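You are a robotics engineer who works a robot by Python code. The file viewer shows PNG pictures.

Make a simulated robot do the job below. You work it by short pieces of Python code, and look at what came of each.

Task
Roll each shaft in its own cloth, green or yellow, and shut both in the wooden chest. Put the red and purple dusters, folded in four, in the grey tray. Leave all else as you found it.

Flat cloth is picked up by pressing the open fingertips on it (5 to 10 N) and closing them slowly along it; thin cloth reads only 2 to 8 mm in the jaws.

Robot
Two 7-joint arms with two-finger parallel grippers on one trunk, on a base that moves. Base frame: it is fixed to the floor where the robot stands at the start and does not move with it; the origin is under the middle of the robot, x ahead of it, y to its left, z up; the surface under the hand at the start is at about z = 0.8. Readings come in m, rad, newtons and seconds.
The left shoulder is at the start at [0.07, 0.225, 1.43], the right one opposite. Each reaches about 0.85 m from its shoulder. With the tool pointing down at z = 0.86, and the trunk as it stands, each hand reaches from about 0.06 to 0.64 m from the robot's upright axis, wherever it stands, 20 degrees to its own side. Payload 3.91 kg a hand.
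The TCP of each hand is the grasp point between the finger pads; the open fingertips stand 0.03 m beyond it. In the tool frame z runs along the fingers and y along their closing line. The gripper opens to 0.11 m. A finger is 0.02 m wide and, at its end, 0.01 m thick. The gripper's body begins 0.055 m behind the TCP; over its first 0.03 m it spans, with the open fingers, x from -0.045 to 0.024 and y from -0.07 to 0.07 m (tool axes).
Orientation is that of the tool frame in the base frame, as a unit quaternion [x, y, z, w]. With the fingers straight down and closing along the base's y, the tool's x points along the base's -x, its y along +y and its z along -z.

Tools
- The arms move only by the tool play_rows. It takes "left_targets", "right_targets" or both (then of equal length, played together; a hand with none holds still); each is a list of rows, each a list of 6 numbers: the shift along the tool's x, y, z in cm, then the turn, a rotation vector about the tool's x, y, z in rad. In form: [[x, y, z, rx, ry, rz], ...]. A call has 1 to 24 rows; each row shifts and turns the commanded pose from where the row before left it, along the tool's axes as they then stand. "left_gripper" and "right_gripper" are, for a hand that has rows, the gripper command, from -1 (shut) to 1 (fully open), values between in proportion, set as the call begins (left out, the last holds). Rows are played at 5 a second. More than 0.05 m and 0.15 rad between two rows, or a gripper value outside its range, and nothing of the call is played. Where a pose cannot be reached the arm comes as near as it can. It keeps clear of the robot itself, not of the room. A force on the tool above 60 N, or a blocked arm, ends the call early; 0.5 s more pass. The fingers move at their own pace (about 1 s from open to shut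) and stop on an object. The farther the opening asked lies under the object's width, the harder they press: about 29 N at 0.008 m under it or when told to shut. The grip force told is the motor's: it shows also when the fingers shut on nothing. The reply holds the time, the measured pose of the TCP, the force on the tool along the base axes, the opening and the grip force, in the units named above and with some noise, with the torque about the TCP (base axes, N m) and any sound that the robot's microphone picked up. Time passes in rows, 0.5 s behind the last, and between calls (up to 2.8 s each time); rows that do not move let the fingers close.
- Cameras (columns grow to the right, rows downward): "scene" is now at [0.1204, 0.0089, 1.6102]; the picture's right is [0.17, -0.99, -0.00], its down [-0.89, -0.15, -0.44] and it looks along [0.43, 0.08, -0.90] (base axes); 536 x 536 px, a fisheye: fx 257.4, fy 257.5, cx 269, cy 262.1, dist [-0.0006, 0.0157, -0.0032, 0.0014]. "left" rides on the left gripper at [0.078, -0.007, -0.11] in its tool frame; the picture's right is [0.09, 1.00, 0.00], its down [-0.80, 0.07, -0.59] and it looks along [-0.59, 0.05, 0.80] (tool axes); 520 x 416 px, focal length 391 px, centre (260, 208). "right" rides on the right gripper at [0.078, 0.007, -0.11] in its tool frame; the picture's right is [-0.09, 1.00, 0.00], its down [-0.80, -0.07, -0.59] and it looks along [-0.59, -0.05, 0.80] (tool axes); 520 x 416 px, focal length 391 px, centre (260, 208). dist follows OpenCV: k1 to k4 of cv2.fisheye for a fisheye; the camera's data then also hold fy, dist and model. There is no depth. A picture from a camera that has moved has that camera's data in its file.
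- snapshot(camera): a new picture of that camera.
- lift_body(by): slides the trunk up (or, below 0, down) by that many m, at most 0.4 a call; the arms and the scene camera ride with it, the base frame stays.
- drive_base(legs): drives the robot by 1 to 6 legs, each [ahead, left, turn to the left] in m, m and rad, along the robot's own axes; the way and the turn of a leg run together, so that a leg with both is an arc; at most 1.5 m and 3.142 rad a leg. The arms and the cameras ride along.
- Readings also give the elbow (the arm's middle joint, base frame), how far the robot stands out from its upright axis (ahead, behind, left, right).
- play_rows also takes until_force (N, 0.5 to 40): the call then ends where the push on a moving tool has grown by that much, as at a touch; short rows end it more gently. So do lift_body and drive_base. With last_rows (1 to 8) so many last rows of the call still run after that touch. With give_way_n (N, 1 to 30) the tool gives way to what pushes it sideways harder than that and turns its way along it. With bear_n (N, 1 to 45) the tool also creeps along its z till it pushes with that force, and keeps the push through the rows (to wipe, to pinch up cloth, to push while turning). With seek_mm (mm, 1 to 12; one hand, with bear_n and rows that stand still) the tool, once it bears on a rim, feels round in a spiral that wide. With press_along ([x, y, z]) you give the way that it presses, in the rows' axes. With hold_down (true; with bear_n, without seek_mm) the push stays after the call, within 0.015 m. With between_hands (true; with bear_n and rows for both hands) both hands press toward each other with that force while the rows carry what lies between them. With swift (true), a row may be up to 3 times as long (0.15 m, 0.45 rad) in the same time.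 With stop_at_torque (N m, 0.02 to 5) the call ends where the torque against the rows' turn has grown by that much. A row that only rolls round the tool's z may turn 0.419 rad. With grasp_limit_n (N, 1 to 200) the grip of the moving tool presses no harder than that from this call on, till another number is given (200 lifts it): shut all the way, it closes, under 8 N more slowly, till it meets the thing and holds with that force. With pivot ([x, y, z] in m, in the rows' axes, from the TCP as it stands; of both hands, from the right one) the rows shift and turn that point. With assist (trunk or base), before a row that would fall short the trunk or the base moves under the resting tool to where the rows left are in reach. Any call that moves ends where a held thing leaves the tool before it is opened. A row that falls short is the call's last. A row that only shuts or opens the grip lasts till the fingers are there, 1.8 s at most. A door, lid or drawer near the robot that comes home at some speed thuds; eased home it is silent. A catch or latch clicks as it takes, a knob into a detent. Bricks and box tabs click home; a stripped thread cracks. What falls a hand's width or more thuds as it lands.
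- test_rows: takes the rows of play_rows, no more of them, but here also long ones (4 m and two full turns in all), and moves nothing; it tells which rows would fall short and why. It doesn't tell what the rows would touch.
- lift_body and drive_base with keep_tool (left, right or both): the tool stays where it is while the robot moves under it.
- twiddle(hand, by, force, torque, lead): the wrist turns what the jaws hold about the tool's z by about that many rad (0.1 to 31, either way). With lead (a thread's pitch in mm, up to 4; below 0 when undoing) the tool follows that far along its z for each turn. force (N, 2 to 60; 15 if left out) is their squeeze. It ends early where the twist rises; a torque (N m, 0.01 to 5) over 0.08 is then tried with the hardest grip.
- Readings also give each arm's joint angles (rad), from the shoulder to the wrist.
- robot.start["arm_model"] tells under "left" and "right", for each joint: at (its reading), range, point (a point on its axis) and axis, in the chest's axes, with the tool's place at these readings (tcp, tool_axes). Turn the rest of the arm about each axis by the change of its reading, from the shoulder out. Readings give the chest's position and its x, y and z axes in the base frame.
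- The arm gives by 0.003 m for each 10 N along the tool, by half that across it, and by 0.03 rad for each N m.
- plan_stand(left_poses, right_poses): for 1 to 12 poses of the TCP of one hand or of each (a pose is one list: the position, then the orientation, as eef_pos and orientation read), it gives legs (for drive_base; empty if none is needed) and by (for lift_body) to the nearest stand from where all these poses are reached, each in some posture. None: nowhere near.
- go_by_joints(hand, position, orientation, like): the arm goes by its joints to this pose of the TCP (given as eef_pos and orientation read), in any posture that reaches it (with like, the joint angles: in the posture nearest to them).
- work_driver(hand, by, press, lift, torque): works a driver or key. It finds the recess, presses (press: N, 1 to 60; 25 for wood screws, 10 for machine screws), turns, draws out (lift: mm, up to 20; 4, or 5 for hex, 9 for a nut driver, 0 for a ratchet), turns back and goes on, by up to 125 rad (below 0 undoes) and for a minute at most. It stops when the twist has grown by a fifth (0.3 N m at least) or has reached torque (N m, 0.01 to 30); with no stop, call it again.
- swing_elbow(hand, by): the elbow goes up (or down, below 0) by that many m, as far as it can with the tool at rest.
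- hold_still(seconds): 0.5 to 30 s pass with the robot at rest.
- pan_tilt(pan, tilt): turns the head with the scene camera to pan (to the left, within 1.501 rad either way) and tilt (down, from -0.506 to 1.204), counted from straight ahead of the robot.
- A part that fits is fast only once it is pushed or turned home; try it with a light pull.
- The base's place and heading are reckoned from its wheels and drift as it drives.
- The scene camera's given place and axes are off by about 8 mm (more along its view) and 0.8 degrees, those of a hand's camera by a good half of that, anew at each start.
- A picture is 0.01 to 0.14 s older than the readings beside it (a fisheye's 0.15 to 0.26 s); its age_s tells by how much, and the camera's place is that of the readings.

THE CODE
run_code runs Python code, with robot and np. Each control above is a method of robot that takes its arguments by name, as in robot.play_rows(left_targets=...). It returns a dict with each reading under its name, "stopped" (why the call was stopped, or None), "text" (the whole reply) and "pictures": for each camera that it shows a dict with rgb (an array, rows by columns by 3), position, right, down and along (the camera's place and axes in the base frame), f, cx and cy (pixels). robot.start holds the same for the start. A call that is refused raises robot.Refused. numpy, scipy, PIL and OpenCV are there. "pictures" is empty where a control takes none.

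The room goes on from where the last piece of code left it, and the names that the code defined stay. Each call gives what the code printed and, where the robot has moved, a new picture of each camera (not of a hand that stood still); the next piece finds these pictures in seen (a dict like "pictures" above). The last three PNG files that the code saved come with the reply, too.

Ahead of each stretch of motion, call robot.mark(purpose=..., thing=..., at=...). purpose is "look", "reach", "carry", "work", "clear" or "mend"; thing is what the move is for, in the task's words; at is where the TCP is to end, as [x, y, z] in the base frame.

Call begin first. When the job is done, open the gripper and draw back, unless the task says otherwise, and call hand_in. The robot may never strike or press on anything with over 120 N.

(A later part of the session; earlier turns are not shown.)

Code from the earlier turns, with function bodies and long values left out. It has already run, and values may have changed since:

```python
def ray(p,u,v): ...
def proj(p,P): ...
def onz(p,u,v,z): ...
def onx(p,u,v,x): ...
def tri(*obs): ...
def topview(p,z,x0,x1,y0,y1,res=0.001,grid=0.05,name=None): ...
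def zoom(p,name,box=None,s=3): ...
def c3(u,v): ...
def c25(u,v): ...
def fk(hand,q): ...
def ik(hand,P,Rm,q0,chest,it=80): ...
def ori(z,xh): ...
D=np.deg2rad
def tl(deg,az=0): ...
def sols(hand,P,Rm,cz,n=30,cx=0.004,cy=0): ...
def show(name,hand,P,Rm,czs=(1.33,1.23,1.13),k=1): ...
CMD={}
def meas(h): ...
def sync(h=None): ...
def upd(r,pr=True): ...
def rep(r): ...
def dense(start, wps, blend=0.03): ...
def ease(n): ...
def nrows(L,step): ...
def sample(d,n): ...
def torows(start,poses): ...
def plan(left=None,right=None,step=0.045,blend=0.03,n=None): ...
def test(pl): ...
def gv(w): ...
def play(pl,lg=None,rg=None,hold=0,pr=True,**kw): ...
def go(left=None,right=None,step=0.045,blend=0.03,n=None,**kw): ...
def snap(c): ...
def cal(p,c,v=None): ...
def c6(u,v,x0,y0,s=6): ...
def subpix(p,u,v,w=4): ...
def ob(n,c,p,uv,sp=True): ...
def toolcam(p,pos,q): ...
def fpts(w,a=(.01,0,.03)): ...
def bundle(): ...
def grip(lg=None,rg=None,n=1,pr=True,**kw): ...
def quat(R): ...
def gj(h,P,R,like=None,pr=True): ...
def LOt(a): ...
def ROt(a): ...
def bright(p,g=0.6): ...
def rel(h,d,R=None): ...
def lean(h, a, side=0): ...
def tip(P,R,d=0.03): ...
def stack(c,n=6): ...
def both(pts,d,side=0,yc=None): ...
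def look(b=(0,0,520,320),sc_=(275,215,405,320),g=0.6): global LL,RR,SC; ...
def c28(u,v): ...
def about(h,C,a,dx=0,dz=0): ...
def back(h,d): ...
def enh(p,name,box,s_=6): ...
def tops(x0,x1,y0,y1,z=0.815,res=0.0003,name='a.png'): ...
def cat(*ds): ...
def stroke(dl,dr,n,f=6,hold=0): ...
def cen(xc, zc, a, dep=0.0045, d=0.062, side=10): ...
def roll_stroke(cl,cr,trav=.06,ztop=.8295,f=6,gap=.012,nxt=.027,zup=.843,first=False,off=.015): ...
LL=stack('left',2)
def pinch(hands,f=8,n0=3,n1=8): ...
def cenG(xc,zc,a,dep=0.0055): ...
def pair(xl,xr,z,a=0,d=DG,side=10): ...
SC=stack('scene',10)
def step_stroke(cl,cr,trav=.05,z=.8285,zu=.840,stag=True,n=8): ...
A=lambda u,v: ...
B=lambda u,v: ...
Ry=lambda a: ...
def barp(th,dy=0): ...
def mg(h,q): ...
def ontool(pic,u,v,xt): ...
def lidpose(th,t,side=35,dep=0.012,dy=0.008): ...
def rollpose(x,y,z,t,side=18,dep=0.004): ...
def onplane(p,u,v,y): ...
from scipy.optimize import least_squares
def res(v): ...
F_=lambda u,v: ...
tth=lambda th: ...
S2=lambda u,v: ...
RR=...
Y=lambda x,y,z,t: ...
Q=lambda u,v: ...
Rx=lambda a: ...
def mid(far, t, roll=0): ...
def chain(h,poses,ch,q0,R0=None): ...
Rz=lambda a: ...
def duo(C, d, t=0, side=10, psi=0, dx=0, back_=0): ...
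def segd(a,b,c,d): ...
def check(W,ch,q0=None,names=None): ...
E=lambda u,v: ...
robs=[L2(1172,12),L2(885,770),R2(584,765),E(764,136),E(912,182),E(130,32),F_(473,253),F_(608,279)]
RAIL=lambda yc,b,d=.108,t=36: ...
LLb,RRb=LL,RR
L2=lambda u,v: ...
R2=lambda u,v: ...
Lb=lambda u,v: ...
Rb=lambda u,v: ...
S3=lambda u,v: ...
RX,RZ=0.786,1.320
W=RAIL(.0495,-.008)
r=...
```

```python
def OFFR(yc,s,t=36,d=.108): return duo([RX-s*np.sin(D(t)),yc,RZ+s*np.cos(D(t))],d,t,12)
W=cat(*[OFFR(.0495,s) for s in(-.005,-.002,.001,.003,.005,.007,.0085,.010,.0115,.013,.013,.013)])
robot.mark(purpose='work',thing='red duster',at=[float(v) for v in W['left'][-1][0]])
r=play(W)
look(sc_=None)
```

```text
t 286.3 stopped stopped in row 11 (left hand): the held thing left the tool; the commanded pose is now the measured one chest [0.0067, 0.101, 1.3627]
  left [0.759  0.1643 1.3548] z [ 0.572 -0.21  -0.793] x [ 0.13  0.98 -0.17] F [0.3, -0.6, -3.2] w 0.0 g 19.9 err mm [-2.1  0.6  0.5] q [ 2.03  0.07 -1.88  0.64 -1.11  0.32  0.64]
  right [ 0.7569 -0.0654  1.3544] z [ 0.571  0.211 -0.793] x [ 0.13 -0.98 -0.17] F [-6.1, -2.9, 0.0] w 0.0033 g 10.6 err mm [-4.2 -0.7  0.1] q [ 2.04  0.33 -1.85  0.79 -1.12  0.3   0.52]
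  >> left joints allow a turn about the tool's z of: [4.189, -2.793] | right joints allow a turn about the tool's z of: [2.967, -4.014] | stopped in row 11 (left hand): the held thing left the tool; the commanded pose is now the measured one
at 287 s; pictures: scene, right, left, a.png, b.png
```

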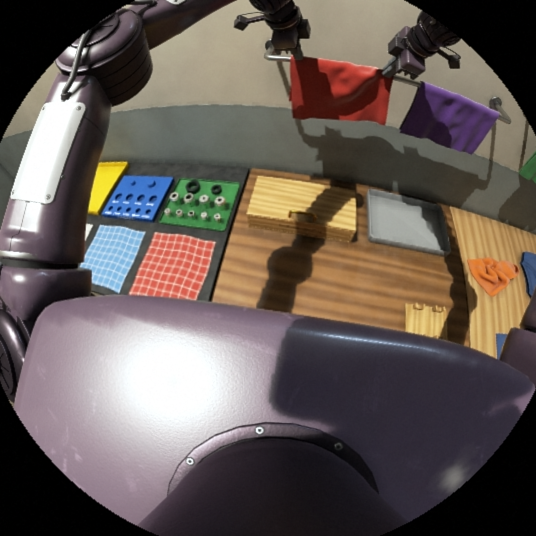

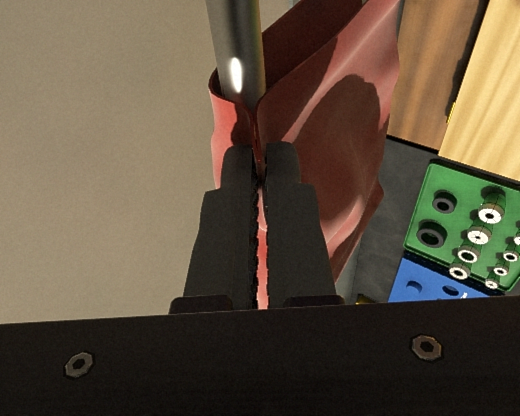

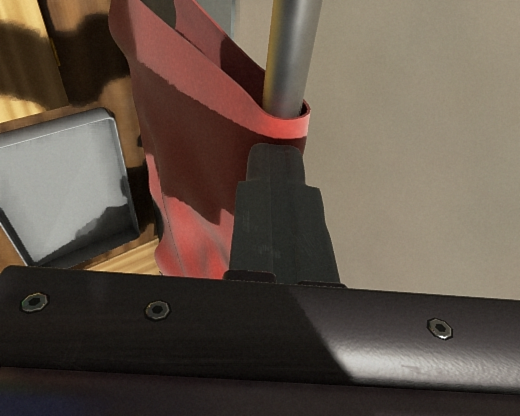

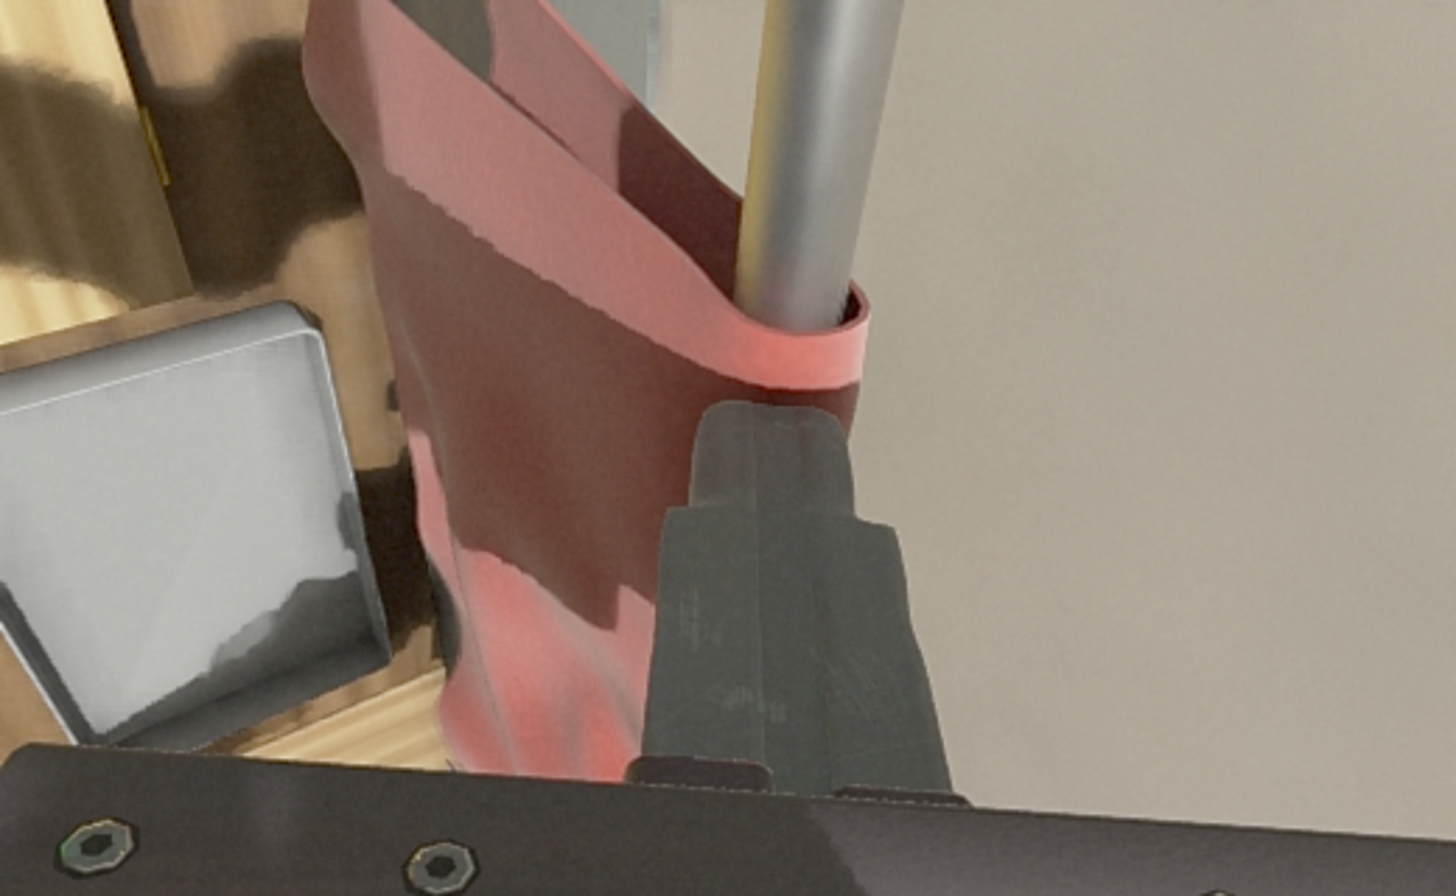

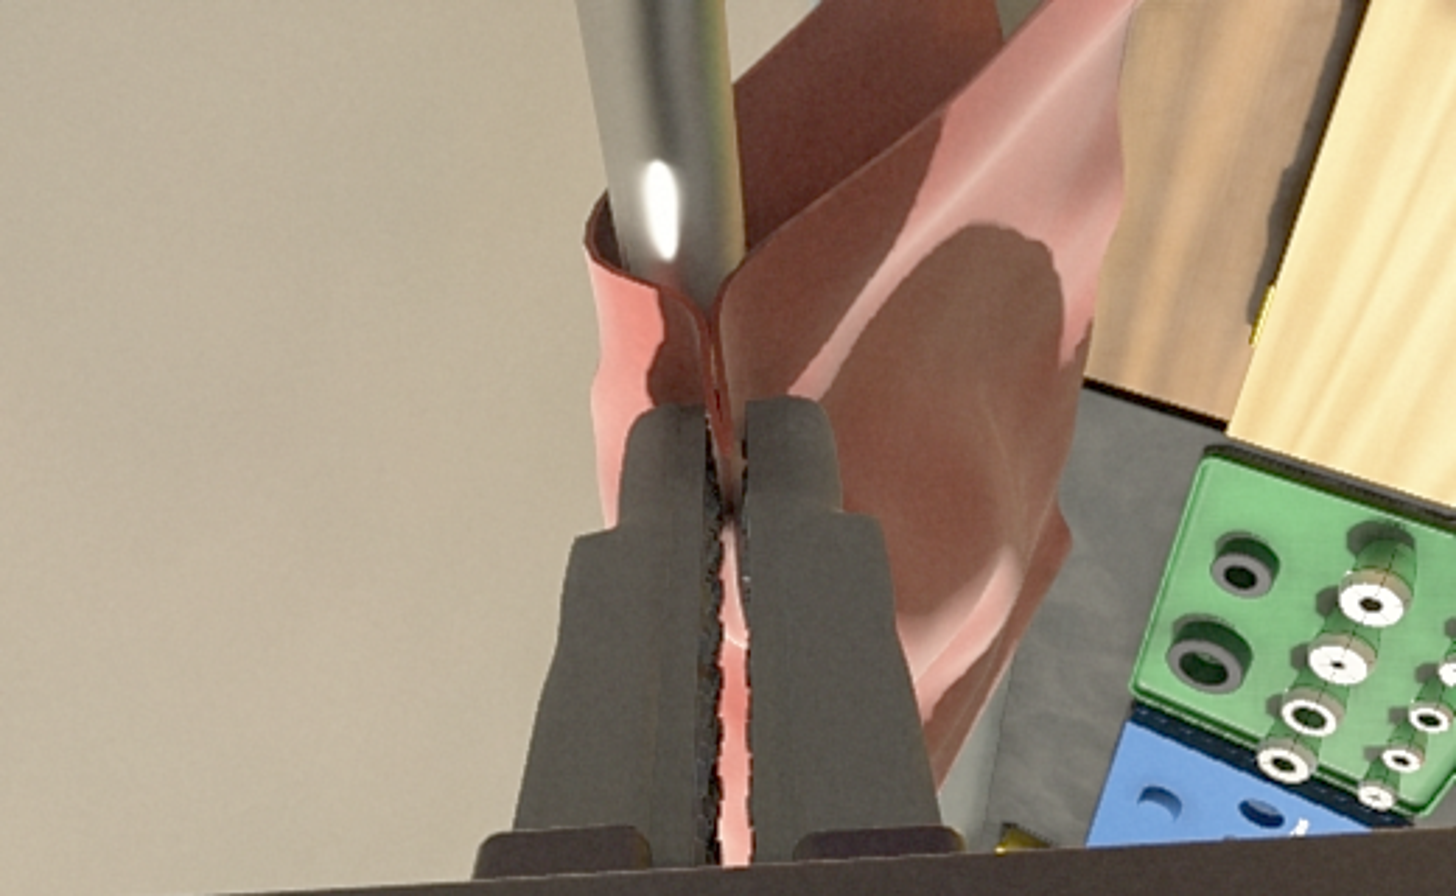

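```python
L2=lambda u,v:(LL,u/2.8,v/2.8)
e=onz(*L2(800,333),RZ+.007);print('left edge',e)
yl=min(0.1575,e[1]-0.022)
LP=lambda s:{'left':OFFR(yl-.108,s)['left']}
robot.mark(purpose='mend',thing='red duster',at=[float(v) for v in LP(-.008)['left'][0][0]])
sync()
r=play({'left':[CMD['left']]*2+LP(.011)['left']+LP(.003)['left']+LP(-.005)['left']+LP(-.008)['left']},lg=0.034,grasp_limit_n=200,pr=False)
r=grip(lg=0.0155)
r=play(cat(*[LP(s) for s in(-.005,-.002,0.001)]))
if not r['stopped']:
    r=play(cat(*[LP(s) for s in(.001,.001,.003,.005,.007,.009,.0105,.012,.012)]),lg=0.0)
look(sc_=None)
```

```text
left edge [0.783 0.176 1.327]
t 290.1 stopped None chest [0.0061, 0.1013, 1.3627]
  left [0.7729 0.1604 1.3378] z [ 0.574 -0.207 -0.793] x [ 0.12  0.98 -0.17] F [-4.5, 1.8, -1.6] w 0.0186 g 11.9 err mm [-0.6  0.1  0.5] q [ 1.98 -0.01 -1.92  0.49 -1.08  0.37  0.62]
  right [ 0.7566 -0.0652  1.3544] z [ 0.571  0.211 -0.793] x [ 0.13 -0.98 -0.17] F [-5.3, -2.2, -0.7] w 0.0033 g 10.1 err mm [-0.3  0.2  0. ] q [ 2.04  0.33 -1.85  0.78 -1.12  0.31  0.52]
  >> left joints allow a turn about the tool's z of: [4.189, -2.618]
t 291.3 stopped None chest [0.0076, 0.1011, 1.3627]
  left [0.7685 0.16   1.3438] z [ 0.576 -0.205 -0.792] x [ 0.12  0.98 -0.17] F [1.7, 0.3, -8.2] w 0.0185 g 10.8 err mm [ 0.3 -0.3 -0.7] q [ 2.    0.03 -1.89  0.56 -1.09  0.33  0.63]
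  right [ 0.7577 -0.0656  1.3545] z [ 0.569  0.21  -0.795] x [ 0.12 -0.98 -0.17] F [-6.1, -2.3, -0.7] w 0.0036 g 12.0 err mm [ 0.8 -0.2  0.1] q [ 2.04  0.32 -1.85  0.78 -1.13  0.31  0.52]
  >> left joints allow a turn about the tool's z of: [4.189, -2.967]
t 294.6 stopped None chest [0.0063, 0.101, 1.3627]
  left [0.7624 0.1593 1.3554] z [ 0.577 -0.207 -0.79 ] x [ 0.12  0.98 -0.17] F [-1.9, 0.0, -1.6] w 0.0027 g 24.1 err mm [ 0.7 -1.   2. ] q [ 2.02  0.04 -1.88  0.58 -1.11  0.33  0.63]
  right [ 0.7581 -0.0652  1.3554] z [ 0.569  0.213 -0.794] x [ 0.12 -0.98 -0.17] F [-5.1, -0.9, 0.1] w 0.0032 g 6.2 err mm [1.2 0.2 1. ] q [ 2.04  0.31 -1.86  0.76 -1.12  0.32  0.51]
  >> left joints allow a turn about the tool's z of: [4.189, -2.967]
at 295 s; pictures: scene, left, a.png, b.png
```

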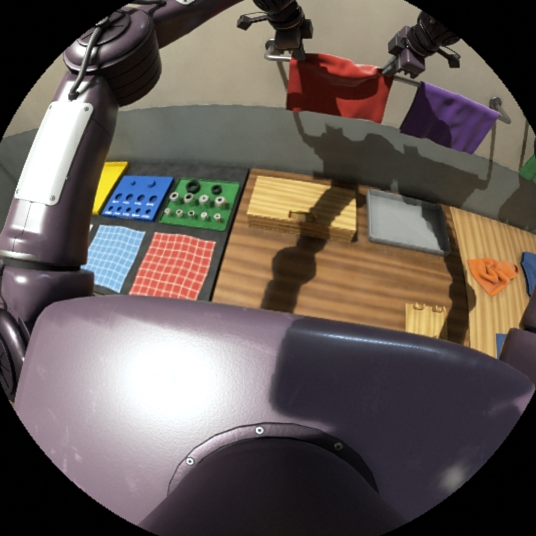

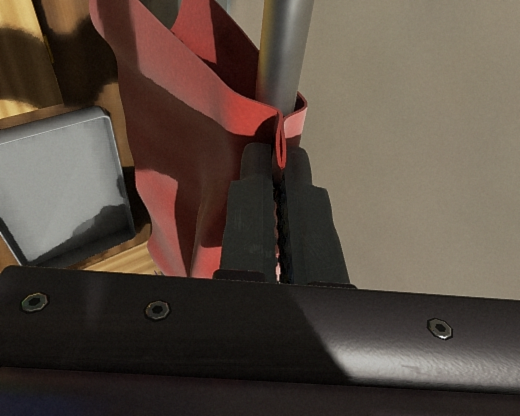

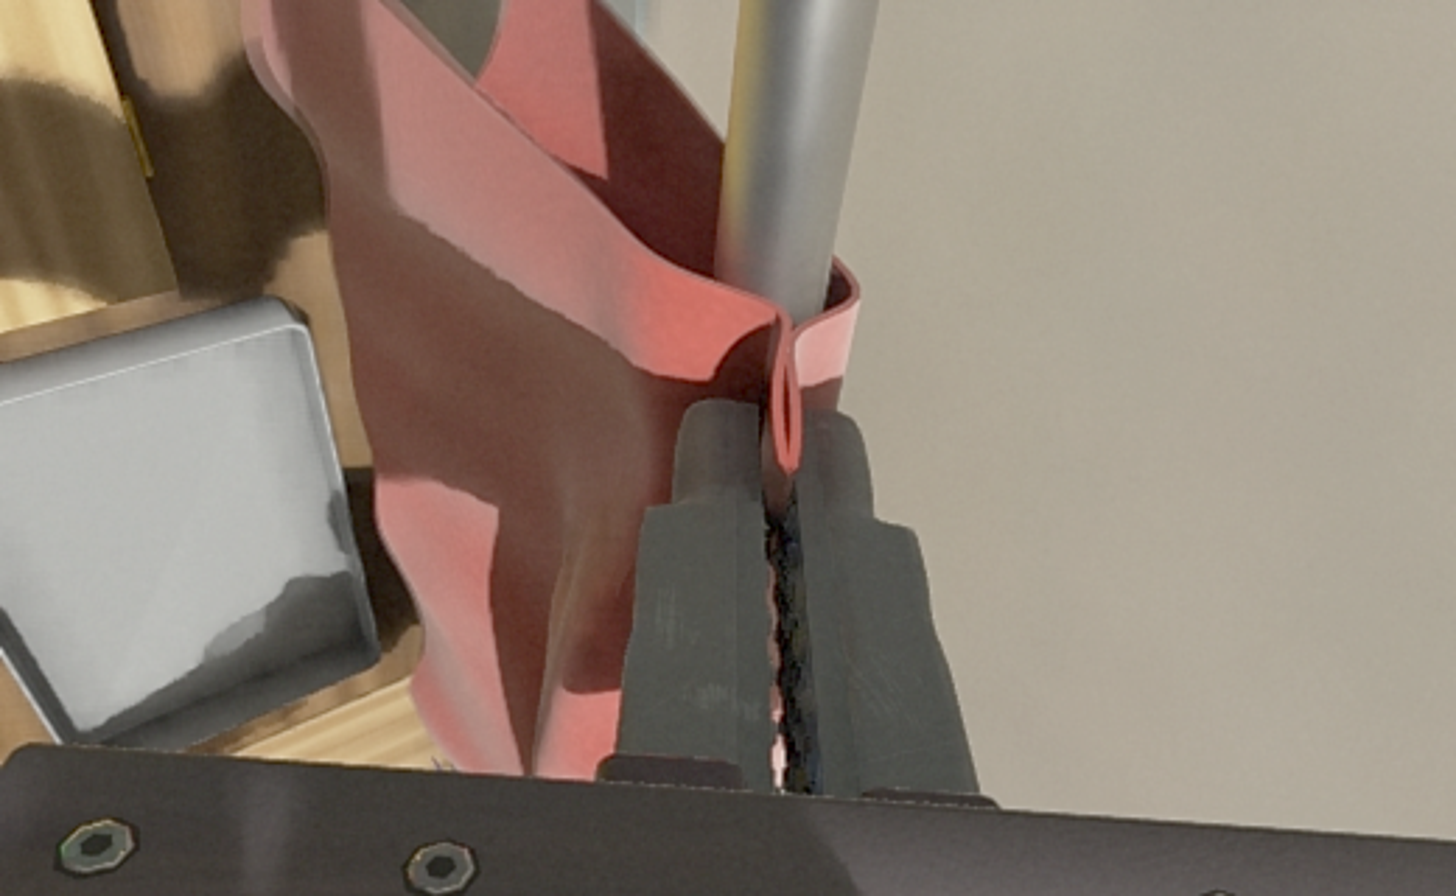

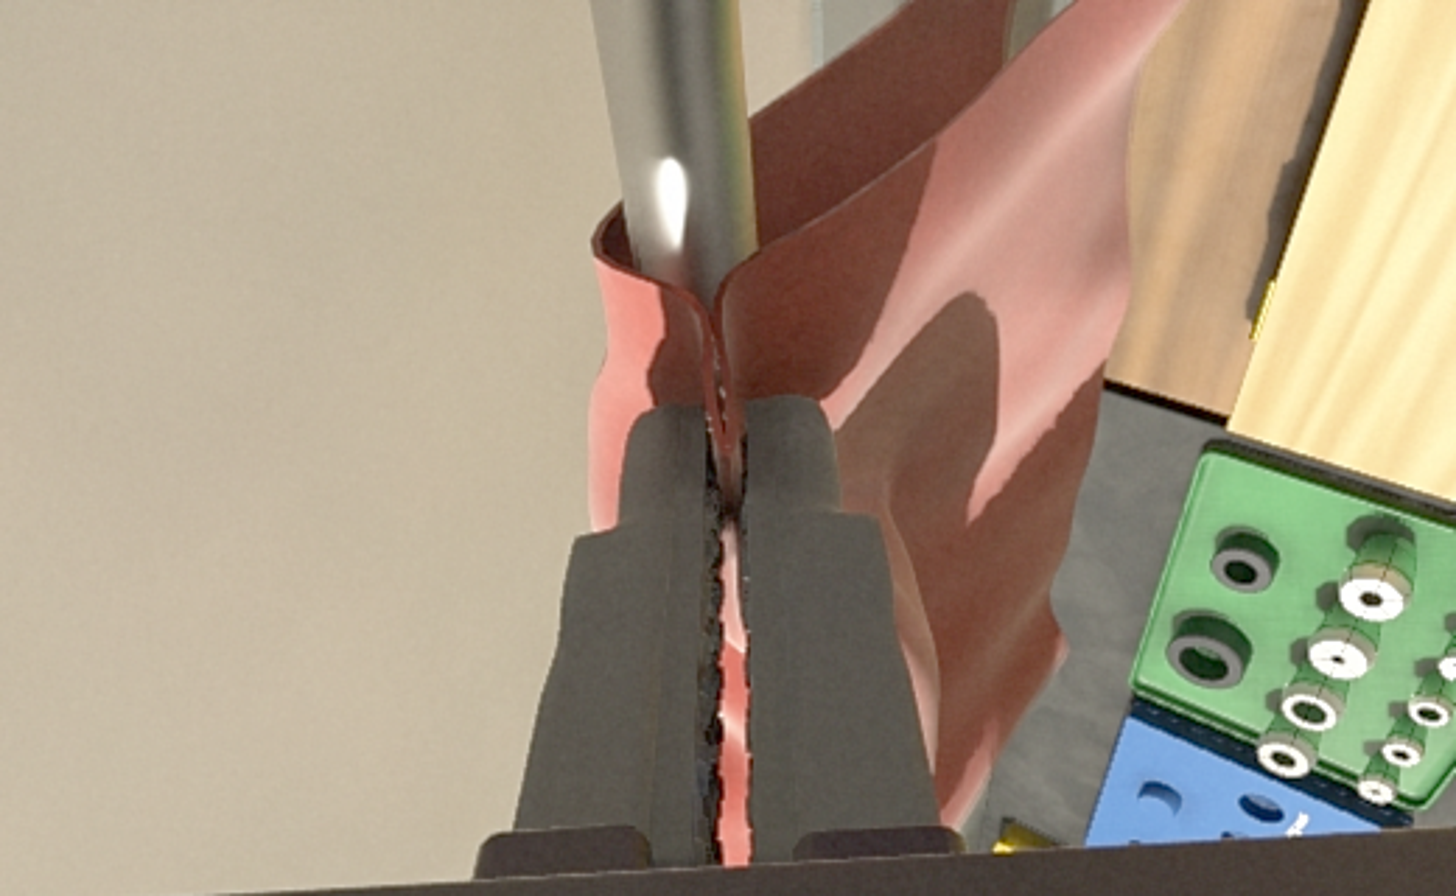

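```python
yc=0.0475;DD=0.1072
sync()
W=cat(duo([.765,yc,1.365],DD,36,12),duo([.735,yc,1.44],DD,38,12),duo([.675,yc,1.485],DD,42,12),duo([.60,yc+.005,1.44],DD,40,12),duo([.56,yc+.015,1.33],DD,34,12))
pl=plan(**W,step=0.022,blend=0.03);print(len(pl['left']))
r=test(pl)
if 'every row' in r['text']:
    robot.mark(purpose='carry',thing='red duster',at=[float(v) for v in W['left'][-1][0]])
    for h in pl: pl[h]=[CMD[h]]*2+pl[h]
    r=play(pl,lg=0.0,rg=0.0,grasp_limit_n=200)
    if not r['stopped']:
        r=upd(robot.lift_body(by=-0.09));sync()
    look(sc_=(170,0,470,260))
```

```text
21
test: every row is in reach
t 301.0 stopped None chest [0.0059, 0.1011, 1.3626]
  left [0.5433 0.1757 1.3532] z [ 0.547 -0.207 -0.811] x [ 0.12  0.98 -0.17] F [1.5, 0.2, -0.7] w 0.0027 g 24.9 err mm [-0.3 -0.2 -1.1] q [ 2.34  0.61 -1.81  1.85 -1.19  0.16  1.25]
  right [ 0.5465 -0.051   1.3523] z [ 0.551  0.203 -0.81 ] x [ 0.11 -0.98 -0.17] F [-2.3, -0.3, -1.2] w 0.0026 g 28.8 err mm [ 2.9 -0.1 -2. ] q [ 2.37  0.83 -1.87  1.9  -1.2   0.18  1.09]
  >> left joints allow a turn about the tool's z of: [4.538, -1.745] | right joints allow a turn about the tool's z of: [1.92, -4.189]
t 302.8 stopped None chest [0.005, 0.1013, 1.2726]
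  left [0.5429 0.1756 1.2643] z [ 0.547 -0.207 -0.811] x [ 0.12  0.98 -0.17] F [2.0, 1.1, -3.3] w 0.0027 g 24.4 err mm [ -0.7  -0.3 -90. ] q [ 2.34  0.61 -1.81  1.84 -1.2   0.16  1.25]
  right [ 0.5456 -0.0506  1.2642] z [ 0.552  0.204 -0.808] x [ 0.11 -0.98 -0.17] F [-1.5, -1.8, -0.8] w 0.0026 g 29.5 err mm [  2.    0.3 -90.1] q [ 2.38  0.82 -1.87  1.9  -1.2   0.18  1.09]
at 305 s; pictures: scene, right, left, a.png, b.png, c.png
```

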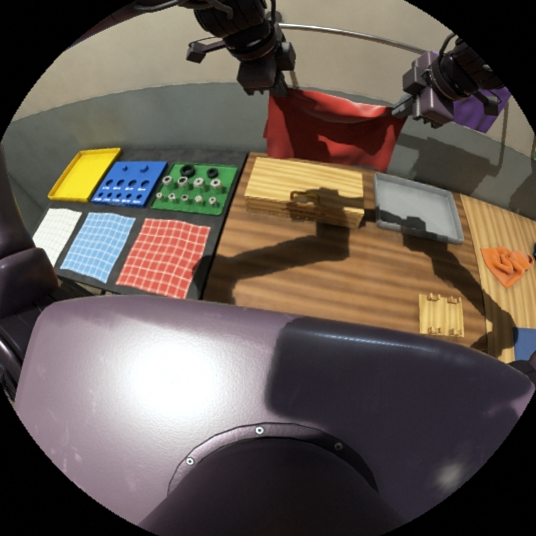

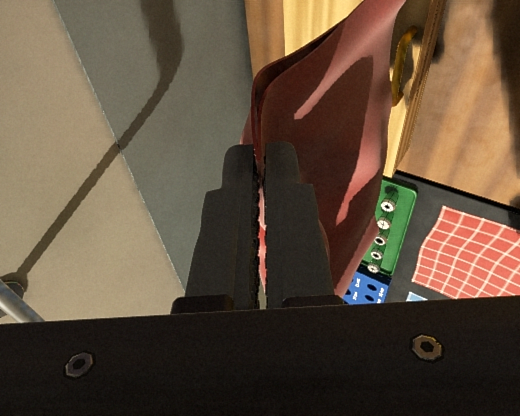

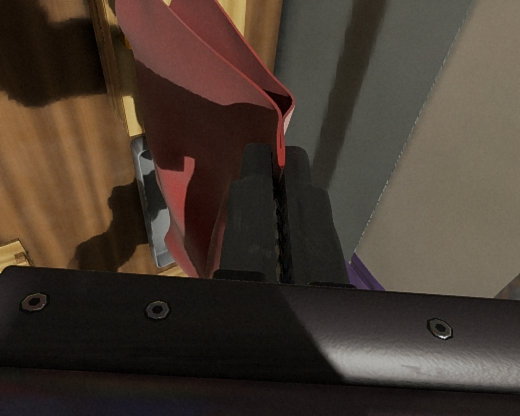

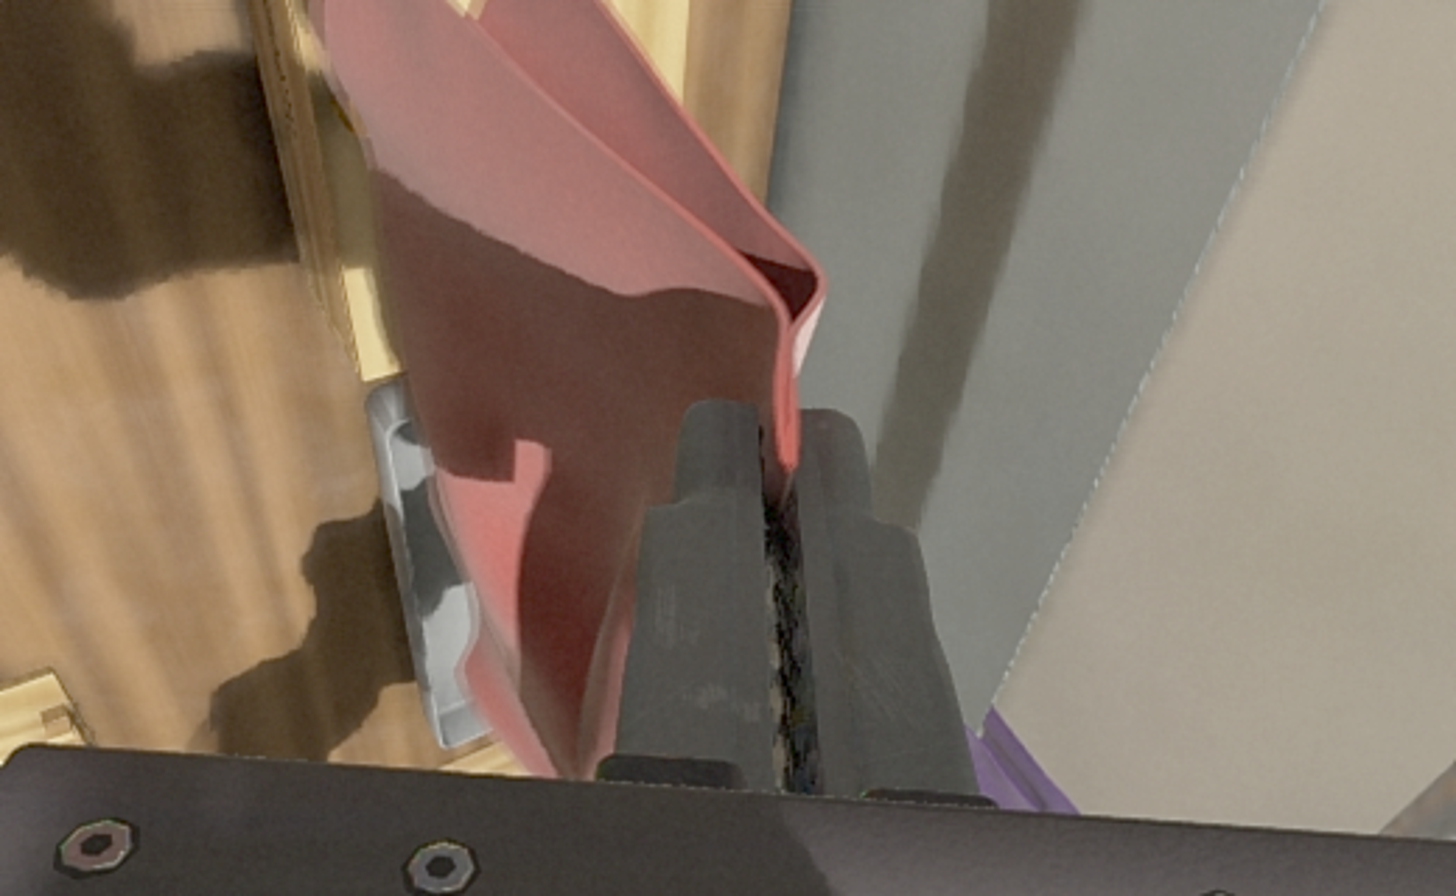

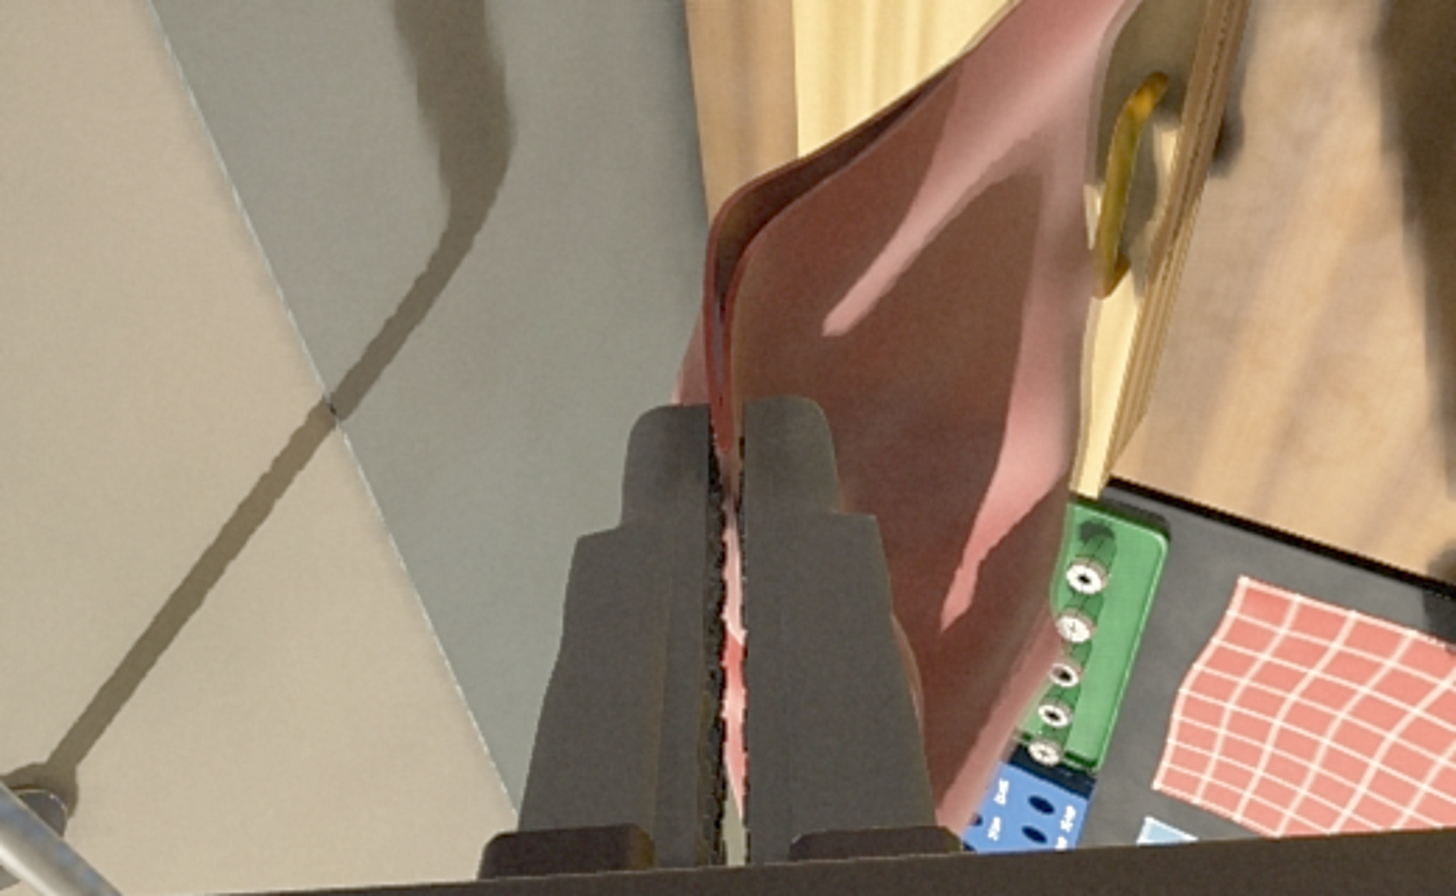

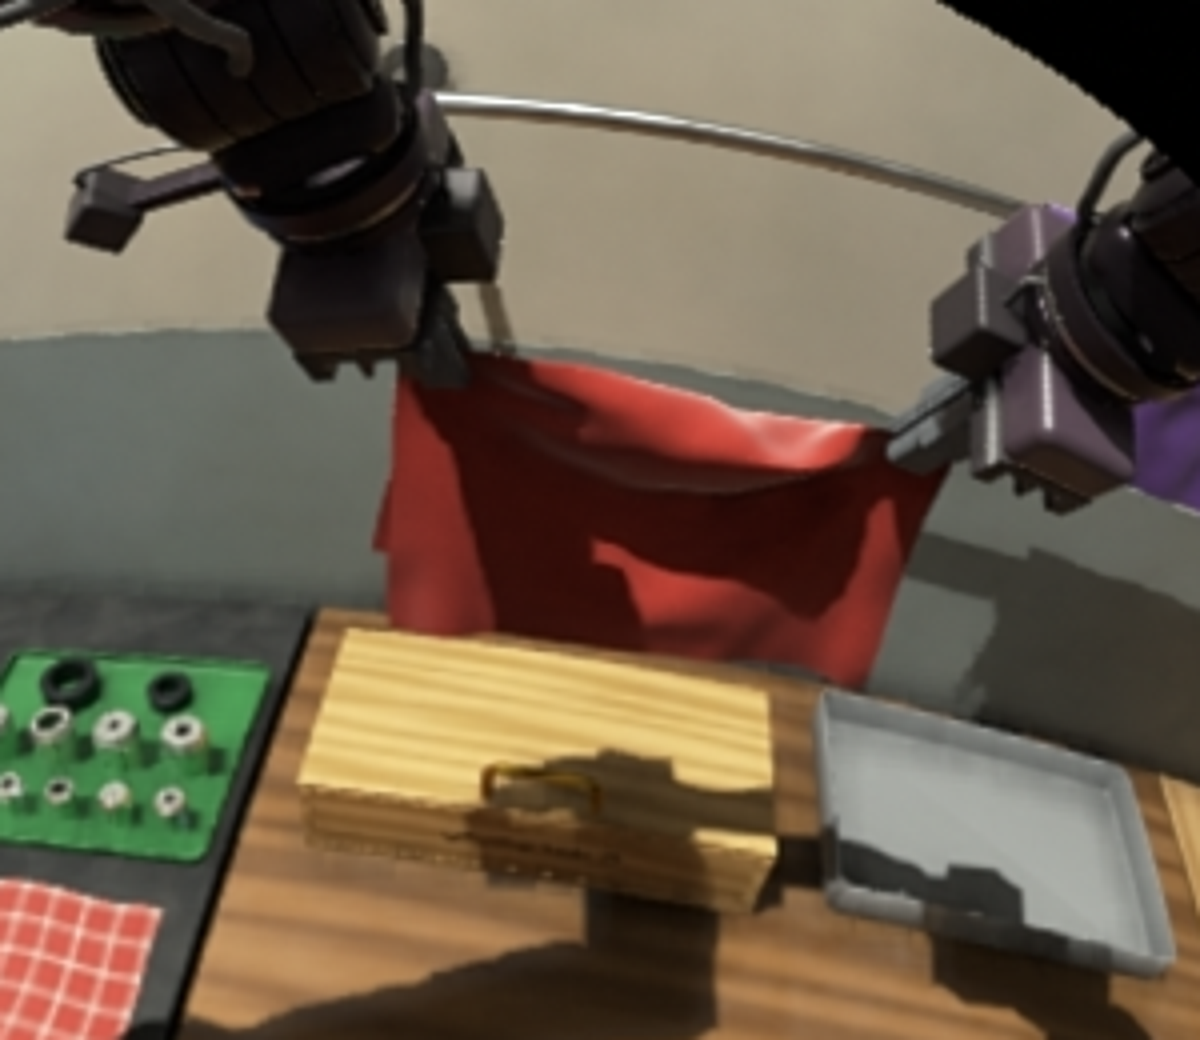

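```python
def trows(W):
    kw={h+'_targets':torows(CMD[h],W[h]) for h in W}
    return robot.test_rows(**kw)['text']
for ps in(90,-90):
  for side in(4,8):
    C=np.array([.455,.10,0])
    W=cat(duo([.53,.1,.97],.108,15,12),duo([.39,.1,.812],.108,30,12),duo([.40,.1,.88],.108,10,10,ps*.2),duo(C+[0,0,.88],.085,0,side,ps*.6),duo(C+[0,0,.86],.062,0,side,ps),duo(C+[0,0,.802],.06,0,side,ps),duo(C+[0,0,.96],.06,0,side,ps),duo(C+[0.03,0,.99],.06,8,side,ps/2),duo(C+[0.08,0,1.0],.06,20,side,0),duo([.79,.1,.93],.06,38,side),duo([.675,.1,.812],.06,32,side))
    print(ps,side,trows(W))
```

```text
90 4 left hand would fall short: row 7, 8 (row 7: the arm would meet the other arm; short by 0.11 m and 0.0 rad; another posture of the arm reaches the last pose; with assist the robot looks for a place from which the rows are in reach)
90 8 left hand would fall short: row 7, 8 (row 7: joint 5, 7 at its end (1 is at the shoulder); short by 0.107 m and 0.0 rad; another posture of the arm reaches the last pose; with assist the robot looks for a place from which the rows are in reach)
-90 4 right hand would fall short: row 7 (row 7: joint 5, 7 at its end (1 is at the shoulder); short by 0.09 m and 0.0 rad; another posture of the arm reaches the last pose; with assist the robot looks for a place from which the rows are in reach)
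-90 8 right hand would fall short: row 7, 8 (row 7: joint 5, 7 at its end (1 is at the shoulder); short by 0.106 m and 0.0 rad; another posture of the arm reaches the last pose; with assist the robot looks for a place from which the rows are in reach)
at 305 s; pictures: scene
```

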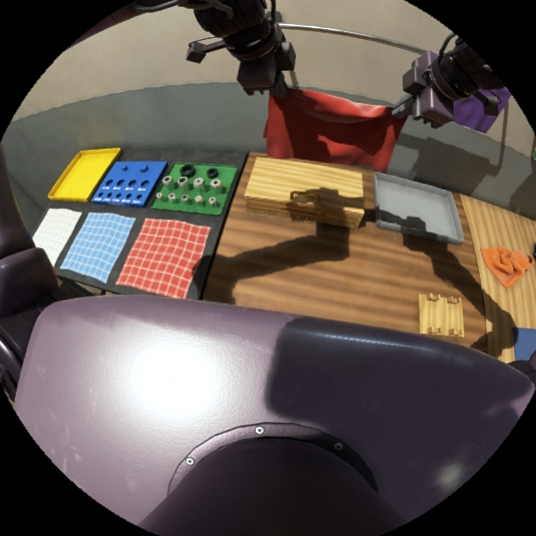

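```python
def seq(al,side,C=np.array([.44,.10,0]),tl_=28,zl=.95,dm=.058):
    ps=al-90 if al>0 else al+90
    return cat(duo(C+[0,0,.97],.108,15,12,al,.075),duo(C+[0,0,.812],.108,tl_,12,al,-.065),duo(C+[0,0,.88],.108,10,10,al+(ps-al)*.2,-.05),duo(C+[0,0,.88],.085,0,side,al+(ps-al)*.6),duo(C+[0,0,.86],dm,0,side,ps),duo(C+[0,0,.802],dm,0,side,ps),duo(C+[0,0,zl],dm,0,side,ps),duo(C+[0.03,0,.99],dm,8,side,ps/2),duo(C+[0.08,0,1.0],dm,20,side,0),duo([.79,.1,.93],dm,38,side),duo([.675,.1,.812],dm,32,side))
for al in(-20,20,-30,30,-40,40):
  for side in(4,8):
    print(al,side,trows(seq(al,side))[:150])
```

```text
-20 4 every row is in reach
-20 8 every row is in reach
20 4 every row is in reach
20 8 every row is in reach
-30 4 every row is in reach
-30 8 every row is in reach
30 4 every row is in reach
30 8 every row is in reach
-40 4 every row is in reach
-40 8 every row is in reach
40 4 every row is in reach
40 8 every row is in reach
at 305 s; pictures: scene
```

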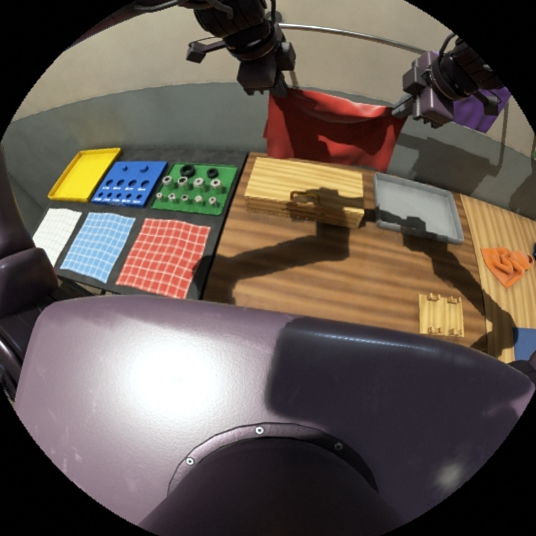

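```python
C0=np.array([.43,.10,0]);AL=-30;DD=0.109
LY=lambda dx,z,t,C=None,al=None,d=None:duo((C0 if C is None else C)+[0,0,z],d or DD,t,12,AL if al is None else al,dx)
W1=cat(duo([.535,.065,1.12],DD,26,12,-14),LY(.098,1.0,18),LY(.095,.962,16))
W2=cat(LY(.078,.938,17),LY(.03,.893,21),LY(-.02,.848,25),LY(-.052,.821,28),LY(-.067,.812,29))
p1=plan(**W1,step=0.03,blend=0.03)
keep=dict(CMD)
for h in p1: CMD[h]=p1[h][-1]
p2=plan(**W2,step=0.016,blend=0.01);CMD.update(keep)
pl=cat(p1,p2);print(len(p1['left']),len(p2['left']))
r=test(pl)
if 'every row' in r['text']:
    robot.mark(purpose='carry',thing='red duster',at=[float(v) for v in W2['left'][-1][0]])
    r=play(p1,pr=False)
    if not r['stopped']: r=play(p2)
    look(sc_=(200,190,400,320))
```

```text
13 18
test: every row is in reach
t 312.8 stopped None chest [0.0048, 0.1033, 1.2727]
  left [0.4181 0.2401 0.8361] z [ 0.308 -0.418 -0.855] x [ 0.57  0.8  -0.18] F [0.0, 0.1, 0.1] w 0.0027 g 24.4 err mm [ 0.8 -0.3 -1.6] q [ 1.39  0.99 -2.16  1.99 -0.33 -0.3   0.13]
  right [0.3018 0.039  0.8357] z [ 0.514 -0.054 -0.856] x [-0.4  -0.9  -0.18] F [-0.4, -0.4, 0.0] w 0.0026 g 28.9 err mm [-0.2 -1.8 -2. ] q [ 1.42 -0.04 -2.31  2.07 -1.4  -0.89  2.76]
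  >> left joints allow a turn about the tool's z of: [3.316, -2.967] | right joints allow a turn about the tool's z of: [0.175, -1.92]
at 313 s; pictures: scene, right, left, a.png, b.png, c.png
```

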